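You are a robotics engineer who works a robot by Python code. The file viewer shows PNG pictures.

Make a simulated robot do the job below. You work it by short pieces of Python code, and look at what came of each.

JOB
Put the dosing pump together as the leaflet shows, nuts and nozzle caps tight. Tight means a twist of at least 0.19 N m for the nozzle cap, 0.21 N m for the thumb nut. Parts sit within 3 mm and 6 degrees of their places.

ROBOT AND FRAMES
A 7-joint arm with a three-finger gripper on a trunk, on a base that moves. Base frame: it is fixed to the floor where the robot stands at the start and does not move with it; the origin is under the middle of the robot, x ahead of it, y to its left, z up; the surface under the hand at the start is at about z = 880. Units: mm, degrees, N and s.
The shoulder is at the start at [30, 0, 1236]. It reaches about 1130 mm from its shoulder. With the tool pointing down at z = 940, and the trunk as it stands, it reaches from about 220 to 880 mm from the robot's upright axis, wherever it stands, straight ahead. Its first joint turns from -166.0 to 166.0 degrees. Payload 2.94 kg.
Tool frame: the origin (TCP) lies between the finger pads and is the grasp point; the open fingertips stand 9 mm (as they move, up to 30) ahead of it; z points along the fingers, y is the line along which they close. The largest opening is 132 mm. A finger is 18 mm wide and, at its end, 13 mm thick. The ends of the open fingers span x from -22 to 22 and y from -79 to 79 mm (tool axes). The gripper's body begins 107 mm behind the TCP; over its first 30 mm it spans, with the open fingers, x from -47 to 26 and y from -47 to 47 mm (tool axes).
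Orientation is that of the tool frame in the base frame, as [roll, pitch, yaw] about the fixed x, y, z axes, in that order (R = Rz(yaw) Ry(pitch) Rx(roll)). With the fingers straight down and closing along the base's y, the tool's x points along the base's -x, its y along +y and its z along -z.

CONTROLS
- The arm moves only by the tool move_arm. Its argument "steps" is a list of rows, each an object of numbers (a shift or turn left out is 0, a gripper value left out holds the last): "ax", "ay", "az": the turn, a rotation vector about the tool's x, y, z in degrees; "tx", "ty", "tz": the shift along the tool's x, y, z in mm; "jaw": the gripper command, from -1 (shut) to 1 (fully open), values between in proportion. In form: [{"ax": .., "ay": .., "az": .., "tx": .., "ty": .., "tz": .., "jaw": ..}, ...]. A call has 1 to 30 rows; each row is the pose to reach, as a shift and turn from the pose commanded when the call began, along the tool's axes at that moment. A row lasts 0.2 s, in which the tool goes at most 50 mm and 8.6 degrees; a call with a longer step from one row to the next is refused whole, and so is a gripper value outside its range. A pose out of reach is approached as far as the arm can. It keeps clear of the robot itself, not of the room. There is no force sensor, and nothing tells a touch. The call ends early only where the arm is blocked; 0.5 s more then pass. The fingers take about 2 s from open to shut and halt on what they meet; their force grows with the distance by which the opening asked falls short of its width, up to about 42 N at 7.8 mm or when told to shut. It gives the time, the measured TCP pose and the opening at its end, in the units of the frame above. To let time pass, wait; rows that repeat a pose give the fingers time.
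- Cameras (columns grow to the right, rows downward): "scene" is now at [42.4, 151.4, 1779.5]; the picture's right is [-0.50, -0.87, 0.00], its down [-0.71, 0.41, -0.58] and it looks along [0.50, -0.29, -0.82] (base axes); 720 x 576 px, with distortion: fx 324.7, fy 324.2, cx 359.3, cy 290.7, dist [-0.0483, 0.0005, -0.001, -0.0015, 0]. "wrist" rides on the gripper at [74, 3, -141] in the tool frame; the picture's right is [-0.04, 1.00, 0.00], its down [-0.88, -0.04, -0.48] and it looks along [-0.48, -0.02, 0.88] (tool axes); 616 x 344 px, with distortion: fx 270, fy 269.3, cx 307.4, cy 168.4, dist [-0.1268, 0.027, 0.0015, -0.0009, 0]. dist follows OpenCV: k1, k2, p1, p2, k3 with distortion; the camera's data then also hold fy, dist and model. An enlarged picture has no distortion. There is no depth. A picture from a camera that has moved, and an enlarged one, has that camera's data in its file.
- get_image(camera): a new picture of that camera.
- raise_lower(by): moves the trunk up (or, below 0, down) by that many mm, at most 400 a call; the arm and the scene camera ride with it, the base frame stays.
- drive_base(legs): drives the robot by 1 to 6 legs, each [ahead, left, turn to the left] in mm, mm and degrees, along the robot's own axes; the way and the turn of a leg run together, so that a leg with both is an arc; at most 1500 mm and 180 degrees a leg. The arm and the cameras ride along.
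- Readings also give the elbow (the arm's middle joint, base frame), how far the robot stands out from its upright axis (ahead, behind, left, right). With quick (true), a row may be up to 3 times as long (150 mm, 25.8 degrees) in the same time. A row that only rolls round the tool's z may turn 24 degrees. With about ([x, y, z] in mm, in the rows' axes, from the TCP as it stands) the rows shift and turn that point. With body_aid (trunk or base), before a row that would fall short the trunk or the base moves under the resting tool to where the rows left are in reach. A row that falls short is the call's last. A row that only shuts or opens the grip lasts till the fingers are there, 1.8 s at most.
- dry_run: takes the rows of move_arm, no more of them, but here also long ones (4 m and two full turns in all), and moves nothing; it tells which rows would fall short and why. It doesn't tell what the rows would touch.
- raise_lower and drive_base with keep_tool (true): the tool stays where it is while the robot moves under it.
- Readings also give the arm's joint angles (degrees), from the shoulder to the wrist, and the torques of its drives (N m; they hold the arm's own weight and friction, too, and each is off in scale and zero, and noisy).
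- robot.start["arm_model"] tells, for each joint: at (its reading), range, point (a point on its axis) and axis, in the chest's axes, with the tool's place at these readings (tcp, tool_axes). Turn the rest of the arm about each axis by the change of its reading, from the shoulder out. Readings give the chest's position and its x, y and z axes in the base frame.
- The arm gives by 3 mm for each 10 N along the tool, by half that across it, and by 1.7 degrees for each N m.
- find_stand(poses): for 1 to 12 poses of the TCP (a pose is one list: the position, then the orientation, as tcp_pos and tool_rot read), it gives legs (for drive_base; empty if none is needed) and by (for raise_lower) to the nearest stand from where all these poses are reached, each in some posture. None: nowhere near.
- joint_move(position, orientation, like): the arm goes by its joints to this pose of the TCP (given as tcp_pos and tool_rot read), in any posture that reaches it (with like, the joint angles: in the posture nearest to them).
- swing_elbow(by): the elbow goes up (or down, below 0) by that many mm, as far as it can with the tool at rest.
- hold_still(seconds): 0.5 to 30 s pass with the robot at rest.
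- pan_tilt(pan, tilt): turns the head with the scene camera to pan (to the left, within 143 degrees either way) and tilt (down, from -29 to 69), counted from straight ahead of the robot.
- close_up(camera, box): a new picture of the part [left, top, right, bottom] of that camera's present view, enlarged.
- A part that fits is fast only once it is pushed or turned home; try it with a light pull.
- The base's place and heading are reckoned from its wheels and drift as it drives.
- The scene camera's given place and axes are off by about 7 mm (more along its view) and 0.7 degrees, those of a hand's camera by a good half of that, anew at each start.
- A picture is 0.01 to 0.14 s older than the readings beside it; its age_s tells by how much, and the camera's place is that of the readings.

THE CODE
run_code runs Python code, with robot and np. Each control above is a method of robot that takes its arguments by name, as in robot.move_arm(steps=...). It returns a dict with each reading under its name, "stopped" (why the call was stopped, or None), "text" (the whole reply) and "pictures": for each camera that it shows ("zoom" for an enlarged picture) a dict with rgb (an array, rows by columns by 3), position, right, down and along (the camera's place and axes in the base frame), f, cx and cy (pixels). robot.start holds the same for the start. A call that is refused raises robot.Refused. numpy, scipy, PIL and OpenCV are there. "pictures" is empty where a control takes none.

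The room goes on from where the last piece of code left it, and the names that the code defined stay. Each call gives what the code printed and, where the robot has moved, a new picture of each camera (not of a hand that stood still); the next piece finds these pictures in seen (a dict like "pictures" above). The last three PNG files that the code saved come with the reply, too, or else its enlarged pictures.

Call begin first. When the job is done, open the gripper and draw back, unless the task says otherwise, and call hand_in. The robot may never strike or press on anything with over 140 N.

Request:
begin()

```text
The code runs in /workdir/runs/start0.
clock: 0.0
tcp_pos: [465.6, -177.1, 1281.7]
tool_rot: [179.9, -0.1, -180.0]
gripper_width: 132.1
joint angles: [22.3, -0.6, 8.7, 105.0, 0.0, 66.8, -22.3]
joint torques: [1.53, -17.86, -18.21, -11.87, 0.04, 0.53, 0.0]
elbow: [95.1, -24.6, 1677.2]
trunk travel left (down, up): [-300.0, 240.0]
robot x, y, heading: [-1.5, 3.5, -0.2]
stands out: [524.0, 270.0, 272.0, 270.0]
chest position: [4.7, 0.1, 1235.2]
chest axes: [[1.0, 0.0, -0.0031], [0.0, 1.0, 0.0001], [0.0031, -0.0001, 1.0]]
head pan, tilt: [-29.8, 54.7]
at 0 s; pictures: scene, wrist
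```

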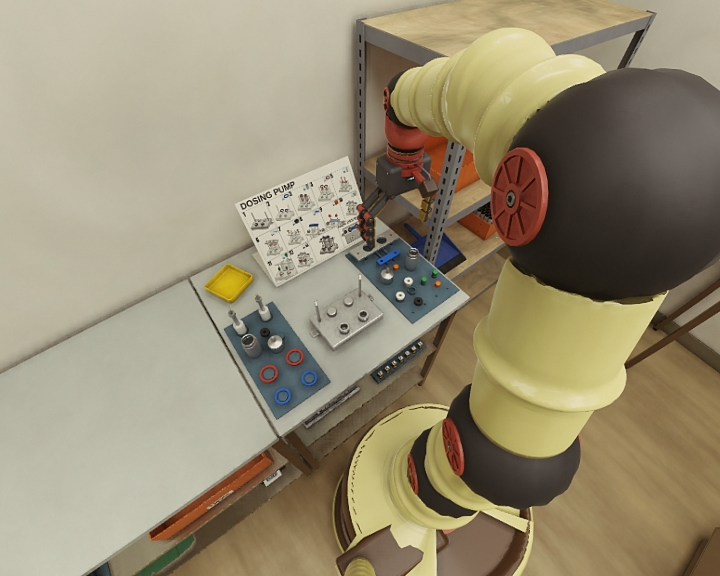

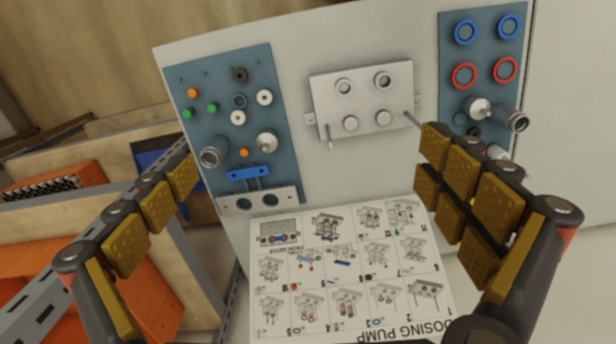

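```python
print(robot.start.keys())
print(robot.start['arm_model'])
from PIL import Image
def save(p,name):
    Image.fromarray(p['rgb'].astype('uint8')).save(name)
r=robot.close_up(camera='scene',box=[230,150,380,290]); save(r['pictures']['zoom'],'a.png'); print(r['text']); print({k:v for k,v in r['pictures']['zoom'].items() if k!='rgb'}, r['pictures']['zoom']['rgb'].shape)
r=robot.close_up(camera='scene',box=[340,225,470,335]); save(r['pictures']['zoom'],'b.png')
r=robot.close_up(camera='scene',box=[210,270,390,425]); save(r['pictures']['zoom'],'c.png')
```

```text
dict_keys(['stopped', 'text', 'clock', 'tcp_pos', 'tool_rot', 'gripper_width', 'joint angles', 'joint torques', 'elbow', 'trunk travel left (down, up)', 'robot x, y, heading', 'stands out', 'chest position', 'chest axes', 'head pan, tilt', 'pictures', 'arm_model'])
{'at': [22.31, -0.6, 8.68, 105.0, 0.04, 66.81, -22.33], 'range': [[-164.0, 164.0], [-84.0, 118.0], [-26.0, 95.0], [2.0, 147.0], [-164.0, 164.0], [-115.0, 115.0], [-172.0, 172.0]], 'point': [[26.7, 0.1, -176.8], [26.1, 0.2, 1.2], [23.3, 1.1, 224.7], [89.7, -26.4, 440.5], [217.3, -78.7, 427.4], [456.5, -176.8, 318.1], [456.9, -176.8, 248.1]], 'axis': [[0.0031, -0.0001, -1.0], [0.3795, 0.9252, 0.0011], [0.3795, 0.9252, 0.0011], [0.3795, 0.9252, 0.0011], [0.8524, -0.3492, -0.3893], [0.3798, 0.9251, 0.0018], [0.0052, -0.0002, -1.0]], 'slides': [False, False, False, False, False, False, False], 'tcp': [457.9, -176.8, 50.1], 'tool_axes': [[-1.0, -0.0001, -0.0052], [-0.0001, 1.0, -0.0002], [0.0052, -0.0002, -1.0]]}
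4.06 times; it has an f, cx and cy of its own
{'position': array([  42.4,  151.4, 1779.5]), 'right': array([-0.4972, -0.8677,  0.0014]), 'down': array([-0.7099,  0.4058, -0.5757]), 'along': array([ 0.4989, -0.2872, -0.8177]), 'f': 1319.9, 'cx': 583.7, 'cy': 581.1, 'age_s': 0.041} (579, 720, 3)
at 0 s; pictures: a.png, b.png, c.png
```

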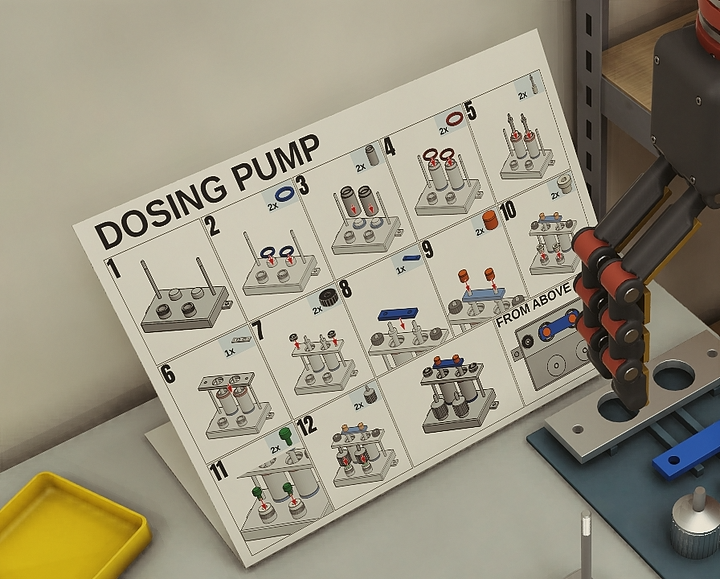

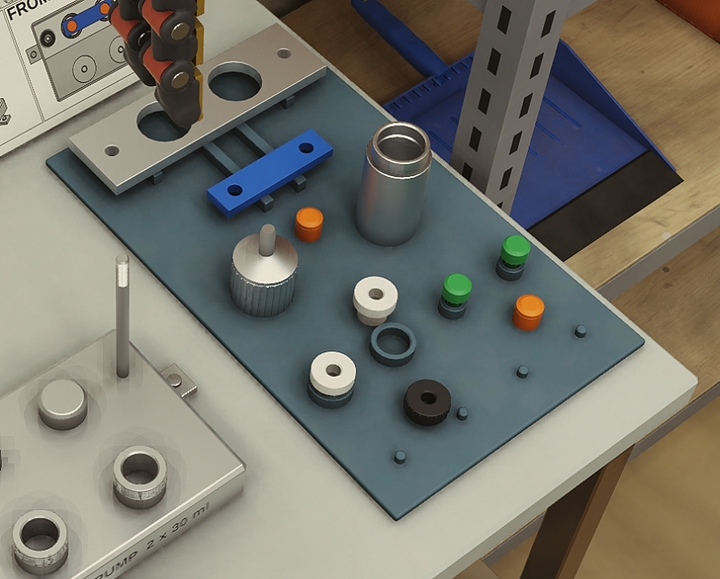

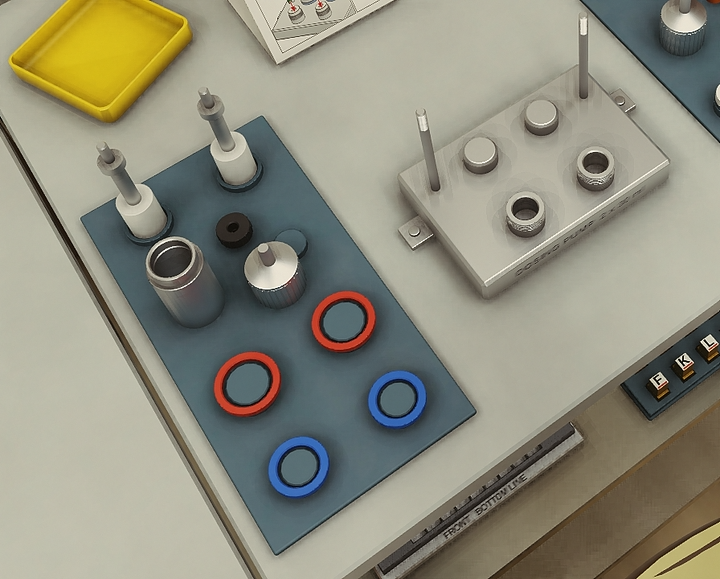

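```python
def zoom(cam,box,name=None,rot=False):
    r=robot.close_up(camera=cam,box=[int(b) for b in box]); p=r['pictures']['zoom']
    if name:
        im=p['rgb'].astype('uint8')
        if rot: im=im[::-1,::-1]
        Image.fromarray(im).save(name)
    return p
zoom('wrist',[245,255,355,335],'a.png',True)
zoom('wrist',[345,245,455,325],'b.png',True)
zoom('wrist',[245,190,435,290],'c.png',True)
```

```text
at 0 s; pictures: a.png, b.png, c.png
```

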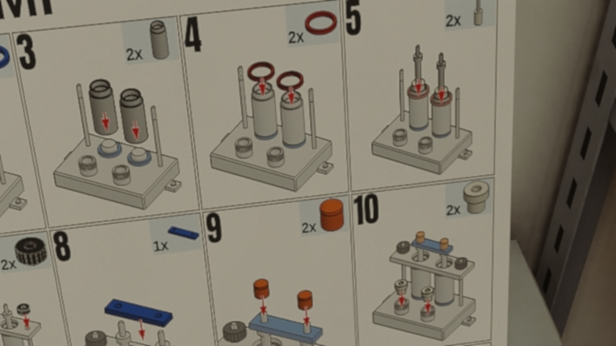

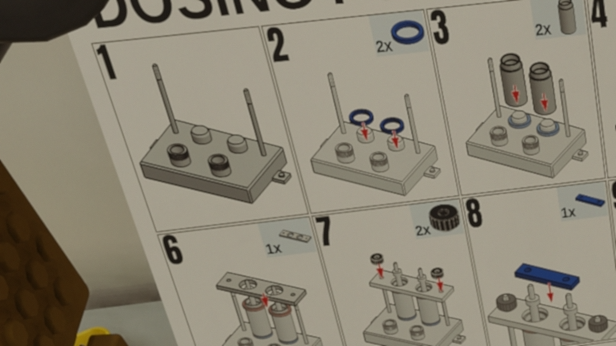

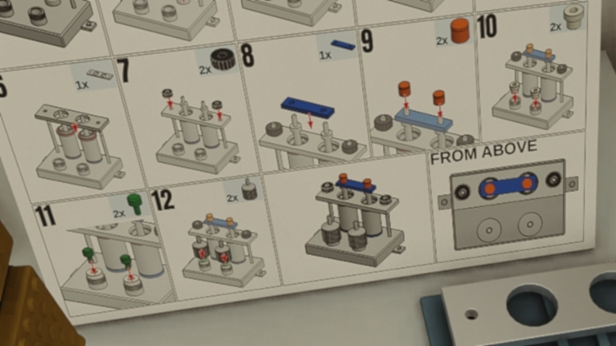

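```python
zoom('wrist',[250,210,350,260],'a.png',True)
zoom('wrist',[335,195,435,250],'b.png',True)
zoom('wrist',[270,240,370,295],'c.png',True)
p=robot.start['pictures']['wrist']; print({k:v for k,v in p.items() if k!='rgb'})
p=robot.start['pictures']['scene']; print({k:v for k,v in p.items() if k!='rgb'})
import time
import os; print(os.listdir('.'))
```

```text
{'position': array([ 393.8, -174.2, 1422.3]), 'right': array([ 4.420e-02,  9.991e-01, -8.000e-04]), 'down': array([ 0.879 , -0.0385,  0.4753]), 'along': array([ 0.4748, -0.0217, -0.8798]), 'f': 270.0, 'cx': 307.4, 'cy': 168.4, 'fy': 269.3, 'dist': array([-0.1268,  0.027 ,  0.0015, -0.0009,  0.    ]), 'model': 'radial', 'age_s': 0.025}
{'position': array([  42.4,  151.4, 1779.5]), 'right': array([-0.4972, -0.8677,  0.0014]), 'down': array([-0.7099,  0.4058, -0.5757]), 'along': array([ 0.4989, -0.2872, -0.8177]), 'f': 324.7, 'cx': 359.3, 'cy': 290.7, 'fy': 324.2, 'dist': array([-0.0483,  0.0005, -0.001 , -0.0015,  0.    ]), 'model': 'radial', 'age_s': 0.041}
['now.json', '.link', '.new', 'a.png', '.mark', 'c.png', '.shown', 'printed.txt', 'pics', 'b.png']
at 0 s; pictures: a.png, b.png, c.png
```

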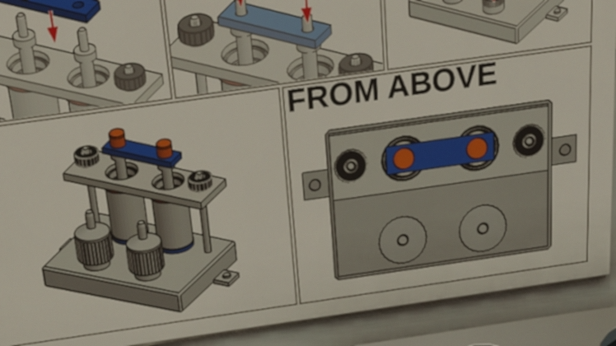

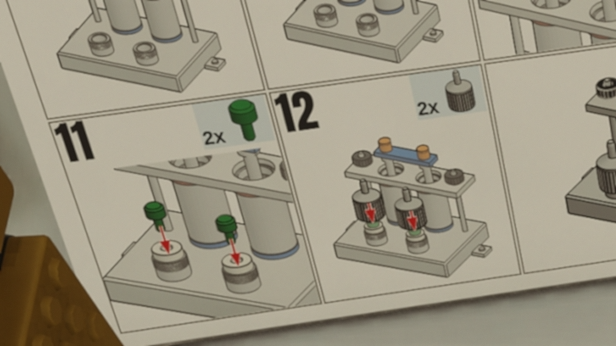

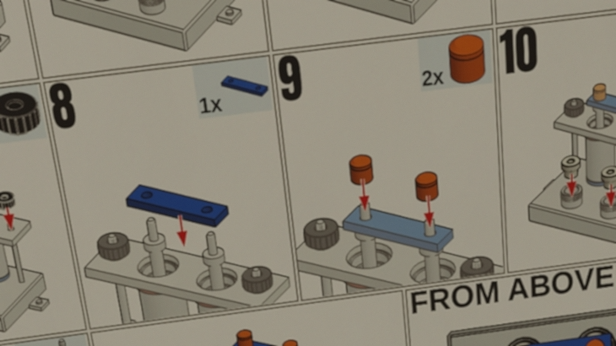

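```python
lib = r'''
import numpy as np, cv2, pickle, time
from PIL import Image, ImageDraw
from scipy.spatial.transform import Rotation as Rot
from scipy.optimize import least_squares
np.set_printoptions(precision=2,suppress=True,linewidth=160)
def rpy2R(r): return Rot.from_euler('xyz',r,degrees=True).as_matrix()
def R2rpy(R): return Rot.from_matrix(R).as_euler('xyz',degrees=True)
def rv2R(v): return Rot.from_rotvec(np.radians(v)).as_matrix()
def R2rv(R): return np.degrees(Rot.from_matrix(R).as_rotvec())
def Rz(a): return rv2R([0,0,a])
R0=np.diag([-1.,1,-1])
def Rdown(yaw=0): return Rz(yaw)@R0
def camR(p): 
    R=np.stack([p['right'],p['down'],p['along']],1)
    u,s,v=np.linalg.svd(R); return u@v
def Kd(p):
    K=np.array([[p['f'],0,p['cx']],[0,p.get('fy',p['f']),p['cy']],[0,0,1.]])
    return K,np.array(p.get('dist',np.zeros(5)),float)
def proj(p,X):
    X=np.atleast_2d(np.array(X,float)); K,d=Kd(p)
    Xc=(X-p['position'])@camR(p)
    uv,_=cv2.projectPoints(Xc,np.zeros(3),np.zeros(3),K,d)
    return uv.reshape(-1,2)
def ray(p,uv):
    K,d=Kd(p); uv=np.atleast_2d(np.array(uv,float))
    n=cv2.undistortPointsIter(uv.reshape(-1,1,2),K,d,None,None,(3,50,1e-9)).reshape(-1,2)
    v=np.c_[n,np.ones(len(n))]@camR(p).T
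    return v/np.linalg.norm(v,axis=1,keepdims=True)
def hit(p,uv,z):
    v=ray(p,uv); t=(z-p['position'][2])/v[:,2]
    return p['position']+v*t[:,None]
def tri(obs):
    A=np.zeros((3,3));b=np.zeros(3)
    for p,uv in obs:
        v=ray(p,uv)[0];M=np.eye(3)-np.outer(v,v);A+=M;b+=M@p['position']
    X=np.linalg.solve(A,b)
    return X,[np.linalg.norm(np.cross(ray(p,uv)[0],X-p['position'])) for p,uv in obs]
'''
open('lib.py','w').write(lib); exec(lib)
w0=robot.start['pictures']['wrist']; s0=robot.start['pictures']['scene']
for n,a,b in [('portL',(383,79),(362,314)),('portR',(343,87),(343,329)),('blueL',(509,26),(283,395)),('blue2',(465,31),(310,377)),('nutR',(240,74),(418,301)),('yoke',(249,172),(388,257))]:
    print(n,tri([(w0,a),(s0,b)]),hit(w0,a,895),hit(s0,b,895))
```

```text
portL (array([ 451.2 ,  -76.22, 1020.26]), [np.float64(17.08789680748226), np.float64(17.087896807482203)]) [[488.8  -33.18 895.  ]] [[ 499.26 -121.7   895.  ]]
portR (array([542.76, -84.  , 748.92]), [np.float64(13.411280965656577), np.float64(13.411280965656747)]) [[ 502.17 -110.49  895.  ]] [[481.67 -43.94 895.  ]]
blueL (array([385.  , 197.42, 901.1 ]), [np.float64(5.229945337685274), np.float64(5.229945337685197)]) [[389.19 205.58 895.  ]] [[382.43 195.15 895.  ]]
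blue2 (array([396.11, 112.07, 898.75]), [np.float64(5.4607674543793205), np.float64(5.460767454379492)]) [[400.58 117.84 895.  ]] [[392.56 109.17 895.  ]]
nutR (array([ 469.52, -318.67,  861.3 ]), [np.float64(4.886950592041953), np.float64(4.88695059204166)]) [[ 467.82 -306.35  895.  ]] [[ 451.09 -305.28  895.  ]]
yoke (array([ 677.93, -325.75,  883.8 ]), [np.float64(10.026290337669263), np.float64(10.026290337669307)]) [[ 681.78 -318.79  895.  ]] [[ 659.67 -322.8   895.  ]]
at 0 s; pictures: none, as the robot has not moved
```

```python
lib2 = r'''
class S: pass
def upd(r):
    S.r=r; S.p=np.array(r['tcp_pos'],float); S.R=rpy2R(r['tool_rot']); S.w=r['gripper_width']
    S.q=np.array(r['joint angles']); S.tau=np.array(r['joint torques'])
    if r.get('stopped'): print('STOPPED:',r['stopped'])
    return r
def st(tag=''):
    print(tag,'p',S.p,'cmd',S.cp,'d',S.p-S.cp,'rot err',R2rv(S.R@S.cR.T),'yaw %.1f'%yawof(S.R),'w',S.w,'t',S.r['clock'])
def yawof(R):
    M=R@R0.T; return np.degrees(np.arctan2(M[1,0]-M[0,1],M[0,0]+M[1,1]))
def send(poses,jaws=None,**kw):
    """poses: list of (p,R) in base frame (commanded); sent in chunks"""
    r=None
    for i in range(0,len(poses),30):
        ch=poses[i:i+30]; rows=[]
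        for k,(p,R) in enumerate(ch):
            t=S.cR.T@(np.array(p)-S.cp); a=R2rv(S.cR.T@R)
            row=dict(tx=float(t[0]),ty=float(t[1]),tz=float(t[2]),ax=float(a[0]),ay=float(a[1]),az=float(a[2]))
            if jaws is not None and jaws[i+k] is not None: row['jaw']=float(jaws[i+k]); S.jaw=row['jaw']
            rows.append(row)
        r=upd(robot.move_arm(steps=rows,**kw))
        S.cp=np.array(ch[-1][0],float); S.cR=ch[-1][1].copy()
        if r.get('stopped'):
            print(r['text']); S.cp=S.p.copy(); S.cR=S.R.copy(); raise RuntimeError('stopped')
    return r
def path(p0,R0_,p1,R1,v=35,w=7,ease=True):
    d=np.linalg.norm(np.array(p1)-p0); rv=R2rv(R1@R0_.T); a=np.linalg.norm(rv)
    n=max(1,int(np.ceil(max(d/v,a/w))))
    if ease and n>=2:
        n=int(np.ceil(n*1.35))+1
        wts=np.minimum(1,np.minimum(np.arange(1,n+1),np.arange(n,0,-1))/2.5)
        s=np.cumsum(wts)/wts.sum()
    else: s=np.arange(1,n+1)/n
    return [(p0+(np.array(p1)-p0)*x, rv2R(rv*x)@R0_) for x in s]
def go(p=None,R=None,v=35,w=7,jaw=None,ease=True,hold=0):
    p=S.cp if p is None else np.array(p,float); R=S.cR if R is None else R
    ps=path(S.cp,S.cR,p,R,v,w,ease)+[(p,R)]*hold
    return send(ps,None if jaw is None else [jaw]*len(ps))
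def rel(d,**kw): return go(S.cp+np.array(d,float),**kw)
def w2j(w): return float(np.clip(w/132.*2-1,-1,1))
def grip(w,hold=1):
    r=send([(S.cp,S.cR)]*hold,[w2j(w)]*hold); return r
def shot(cam='wrist',box=None,name=None):
    if box is None: r=robot.get_image(camera=cam); p=r['pictures'][cam]
    else: r=robot.close_up(camera=cam,box=[int(round(b)) for b in box]); p=r['pictures']['zoom']
    p=dict(p); p['tp']=np.array(r.get('tcp_pos',S.p),float); p['tR']=rpy2R(r['tool_rot']) if 'tool_rot' in r else S.R.copy(); p['cam']=cam
    if name: Image.fromarray(p['rgb'].astype('uint8')).save(name)
    return p
'''
open('lib2.py','w').write(lib2); exec(lib2)
upd(robot.start); S.cp=S.p.copy(); S.cR=S.R.copy(); S.jaw=1
r=go([480,-80,1100],Rdown(0)); st(); print(r['text'])
r=robot.get_image(camera='wrist'); print(r.keys(), r['text'])
```

```text
p [ 479.   -81.1 1100.6] cmd [ 480.  -80. 1100.] d [-1.  -1.1  0.6] rot err [ 0.1  0.1 -0. ] yaw -0.0 w 132.1 t 3.2
clock: 3.2
tcp_pos: [479.0, -81.1, 1100.6]
tool_rot: [179.9, -0.1, -180.0]
gripper_width: 132.1
joint angles: [10.5, 3.7, 20.1, 113.6, 0.1, 42.4, -10.5]
joint torques: [1.28, -19.67, -18.7, -9.13, 0.03, 0.55, 0.01]
elbow: [170.9, -24.2, 1648.6]
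joints allow a turn about the tool's z of: [180.0, -160.0]
trunk travel left (down, up): [-300.0, 240.0]
robot x, y, heading: [-1.5, 3.5, -0.2]
stands out: [538.0, 270.0, 273.0, 270.0]
chest position: [4.2, 0.8, 1236.4]
chest axes: [[1.0, 0.0, -0.0035], [0.0, 1.0, -0.0003], [0.0035, 0.0003, 1.0]]
head pan, tilt: [-29.8, 54.7]
dict_keys(['stopped', 'text', 'taken', 'pictures']) taken
at 3 s; pictures: scene, wrist
```

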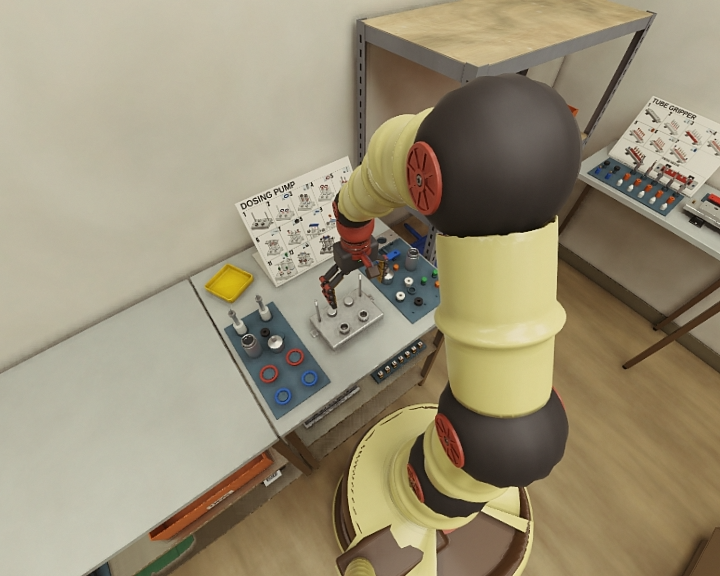

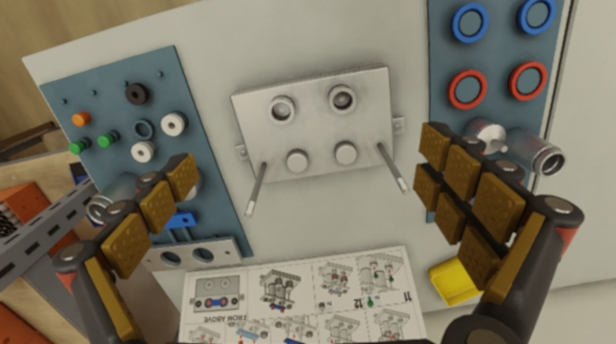

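```python
lib3=r'''
def mosaic(cam='wrist',box=None,nx=3,ny=3,F=None):
    W,H=(616,344) if cam=='wrist' else (720,576)
    if box is None: box=[0,0,W,H]
    xs=np.linspace(box[0],box[2],nx+1); ys=np.linspace(box[1],box[3],ny+1)
    ts=[]
    for j in range(ny):
        for i in range(nx):
            ts.append(shot(cam,[max(0,xs[i]-2),max(0,ys[j]-2),min(W,xs[i+1]+2),min(H,ys[j+1]+2)]))
    F=F or float(np.median([t['f'] for t in ts]))
    ex=np.array([[(-t['cx'])/t['f'],(-t['cy'])/t['f'],(t['rgb'].shape[1]-1-t['cx'])/t['f'],(t['rgb'].shape[0]-1-t['cy'])/t['f']] for t in ts])
    x0,y0=ex[:,0].min(),ex[:,1].min(); x1,y1=ex[:,2].max(),ex[:,3].max()
    w=int((x1-x0)*F)+1;h=int((y1-y0)*F)+1; acc=np.zeros((h,w,3),np.float32); ws=np.zeros((h,w),np.float32)
    cx,cy=-x0*F,-y0*F
    for t in ts:
        s=F/t['f']; M=np.array([[s,0,cx-s*t['cx']],[0,s,cy-s*t['cy']]])
        hh,ww=t['rgb'].shape[:2]
        wt=np.minimum.outer(np.minimum(np.arange(hh),np.arange(hh)[::-1]),np.minimum(np.arange(ww),np.arange(ww)[::-1])).astype(np.float32)
        wt=np.minimum(wt,20)+0.01
        wt=cv2.warpAffine(wt,M,(w,h))
        acc+=cv2.warpAffine(t['rgb'].astype(np.float32),M,(w,h),flags=cv2.INTER_CUBIC,borderMode=cv2.BORDER_REPLICATE)*wt[...,None]; ws+=wt
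    out={k:v for k,v in ts[0].items() if k not in('rgb','fy','dist')}
    out.update(rgb=np.clip(acc/np.maximum(ws,1e-6)[...,None],0,255).astype('uint8'),f=F,cx=cx,cy=cy)
    return out
def save(p,name):
    Image.fromarray((p['rgb'] if isinstance(p,dict) else p).astype('uint8')).save(name)
'''
open('lib3.py','w').write(lib3); exec(lib3)
t0=time.time(); V=[mosaic()]; print(time.time()-t0, V[0]['rgb'].shape, V[0]['f']); save(V[0],'a.png')
w1=seen['wrist']; s1=seen['scene']
print('leaflet bottom',hit(s1,[(275,287),(368,243)],880))
print('leaflet top',tri([(w0,(250,343)),(s1,(347,156))]))
print('post', hit(s0,[(430,262)],600),hit(s0,[(466,70),(357,20)],1400))
print('table corners',hit(s0,[(470,297),(280,437)],880),hit(w0,[(152,48)],880))
```

```text
23.28113865852356 (973, 1744, 3) 647.0
leaflet bottom [[ 747.83   78.53  880.  ]
 [ 766.87 -302.64  880.  ]]
leaflet top (array([ 942.59, -315.49, 1140.08]), [np.float64(2.372493082960121), np.float64(2.3724930829602964)])
post [[ 740.1  -637.95  600.  ]] [[ 800.59 -641.97 1400.  ]
 [1362.49 -597.19 1400.  ]]
table corners [[ 383.51 -475.24  880.  ]
 [ 289.37  245.28  880.  ]] [[ 406.11 -477.43  880.  ]]
at 3 s; pictures: a.png
```

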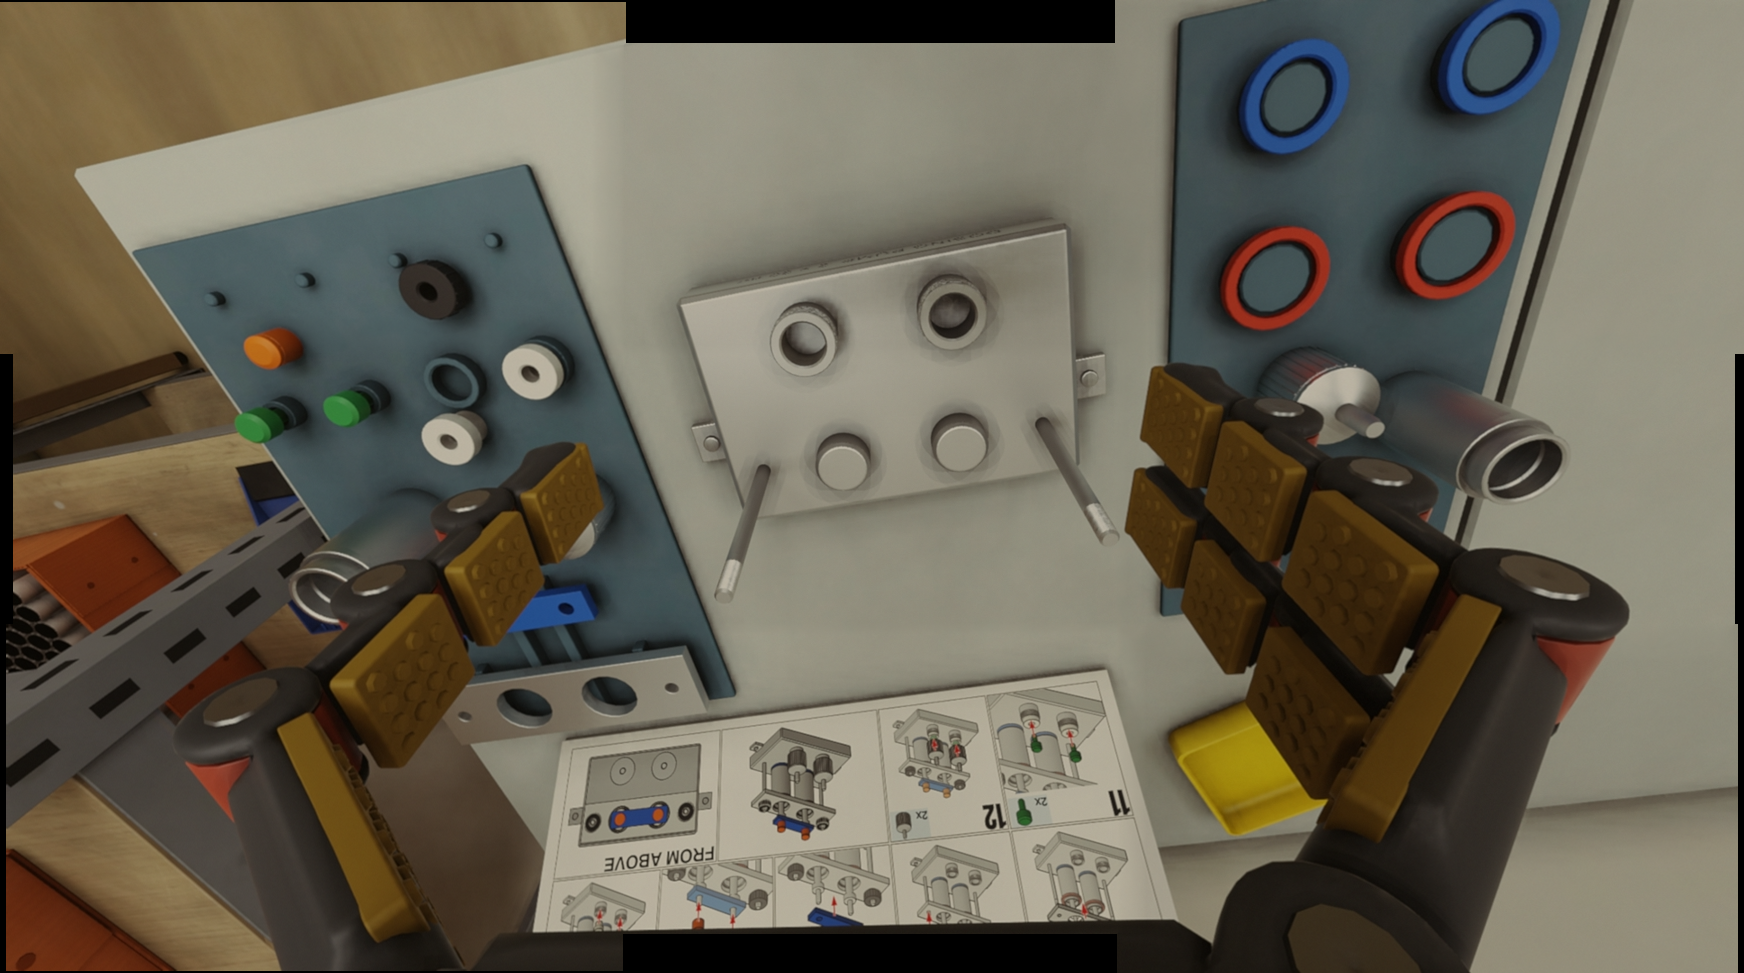

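```python
for p,yaw in [([500,-60,1090],90),([500,-80,1090],150),([520,-100,1090],-90)]:
    if yaw==-90: go(p,Rdown(30))
    go(p,Rdown(yaw),hold=1); st(); print(S.q); V.append(mosaic())
for i,n in zip([1,2,3],'abc'): save(V[i],n+'.png')
```

```text
p [ 497.8  -60.9 1091. ] cmd [ 500.  -60. 1090.] d [-2.2 -0.9  1. ] rot err [ 0.1 -0.1  0.2] yaw 90.2 w 132.1 t 7.5
[  7.6   5.6  21.1 111.1   0.3  42.  -98. ]
 p [ 500.4  -80.7 1089.9] cmd [ 500.  -80. 1090.] d [ 0.4 -0.7 -0.1] rot err [-0.22  0.01  0.1 ] yaw 150.1 w 132.1 t 10.6
[   9.7    5.9   21.5  110.1   -0.3   42.3 -159.6]
 p [ 518.9 -101.4 1090.2] cmd [ 520. -100. 1090.] d [-1.1 -1.4  0.2] rot err [ 0.2 -0.1 -0.1] yaw -90.1 w 132.1 t 21.7
[ 11.9   7.7  23.  105.9   0.3  43.1  78. ]
at 22 s; pictures: scene, wrist, a.png, b.png, c.png
```

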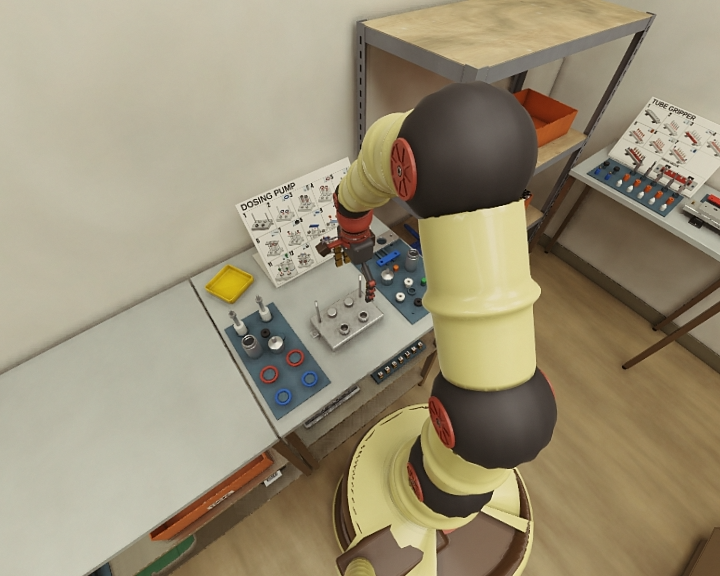

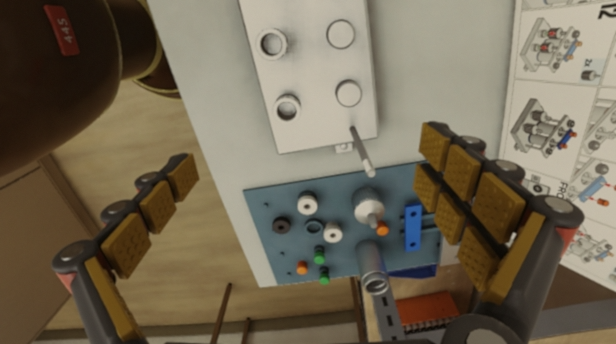

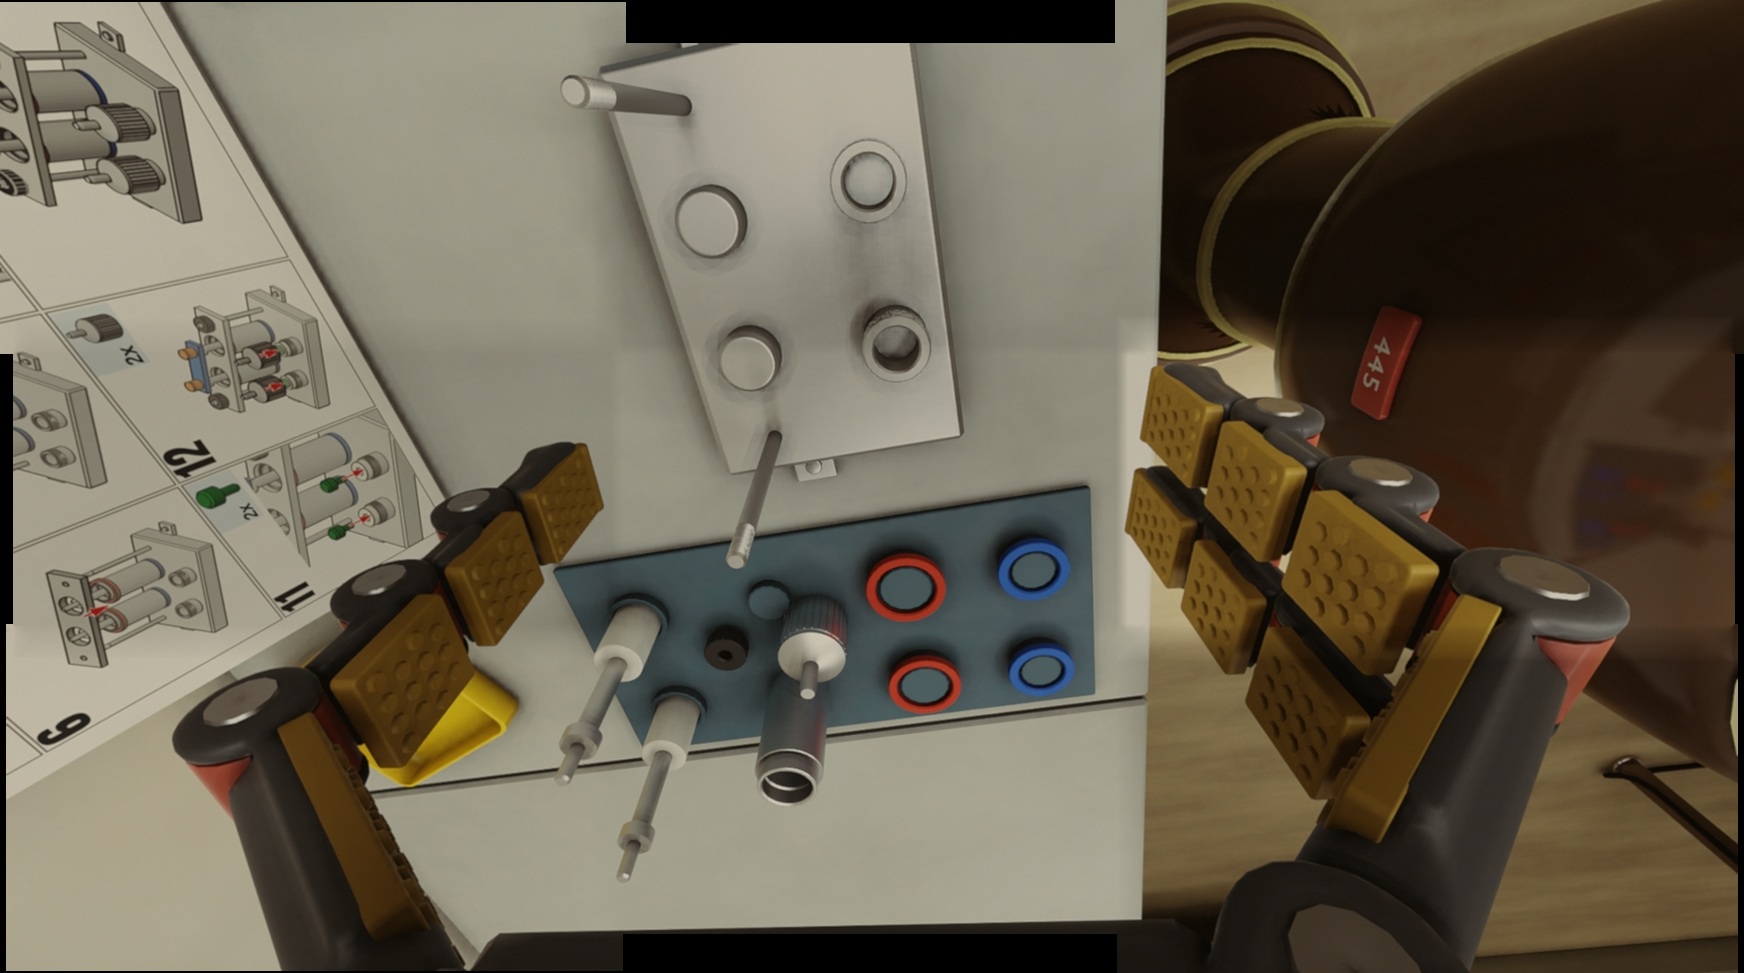

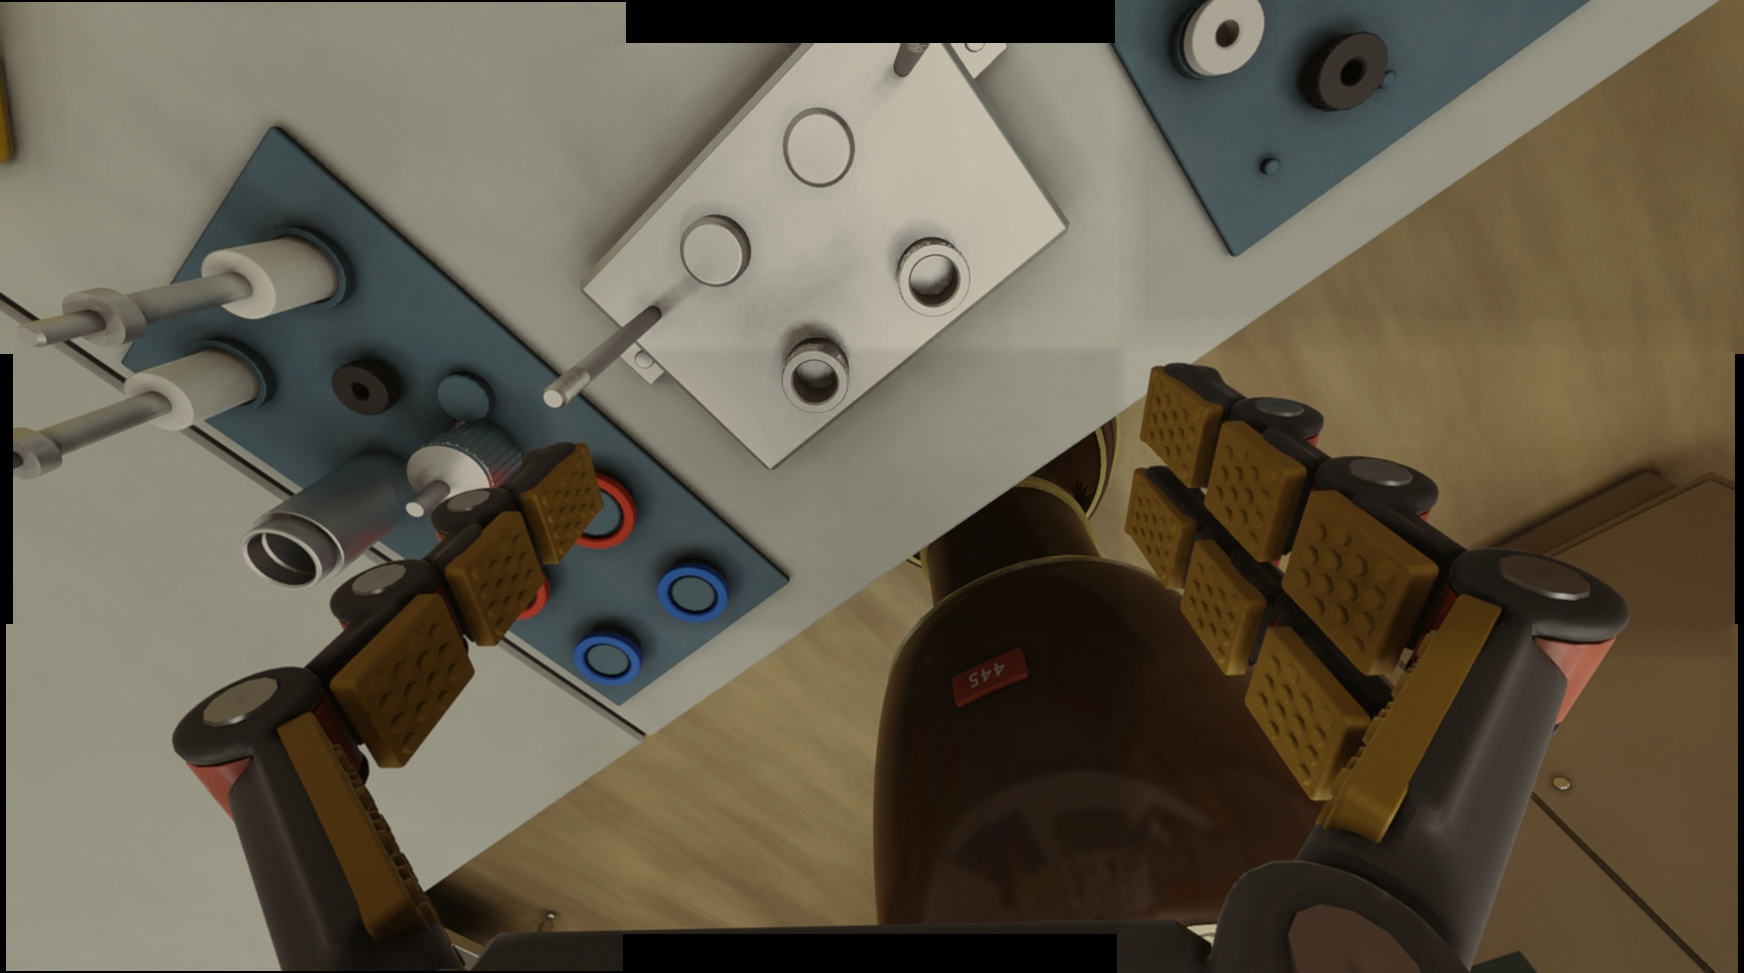

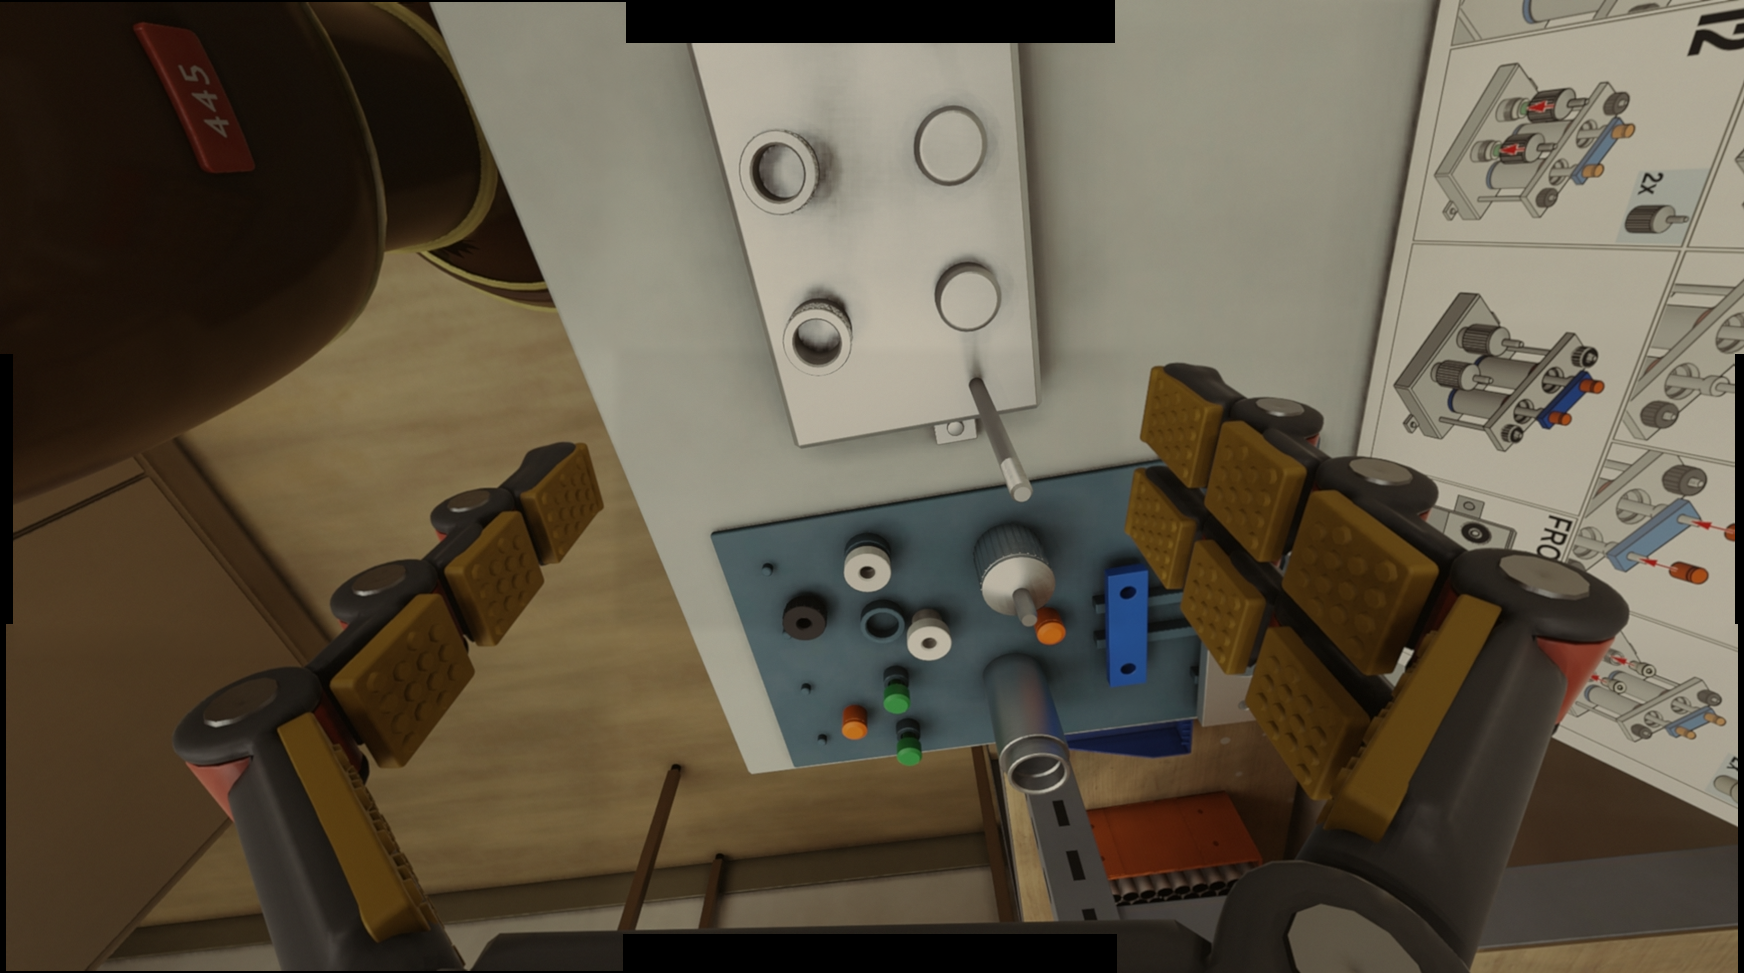

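```python
for p,yaw in [([500,-330,1080],0),([640,-310,1090],0),([520,150,1100],0)]:
    go(p,Rdown(yaw),hold=1); st(); print(S.q); V.append(mosaic())
for i,n in zip([4,5,6],'abc'): save(V[i],n+'.png')
```

```text
p [ 499.8 -329.4 1082.7] cmd [ 500. -330. 1080.] d [-0.2  0.6  2.7] rot err [-0.  -0.   0.1] yaw 0.1 w 132.1 t 26.8
[ 35.1  17.   21.3  94.5   0.   46.9 -35.1]
 p [ 638.6 -310.3 1092. ] cmd [ 640. -310. 1090.] d [-1.4 -0.3  2. ] rot err [-0.  -0.   0.1] yaw 0.1 w 132.1 t 28.9
[ 27.1  31.1  15.7  76.1   0.   56.8 -27. ]
 p [ 519.2  149.6 1100.1] cmd [ 520.  150. 1100.] d [-0.8 -0.4  0.1] rot err [-0.1 -0.   0.1] yaw 0.1 w 132.1 t 34.0
[-17.    7.4  24.4 102.7  -0.2  45.3  17.1]
at 34 s; pictures: scene, wrist, a.png, b.png, c.png
```

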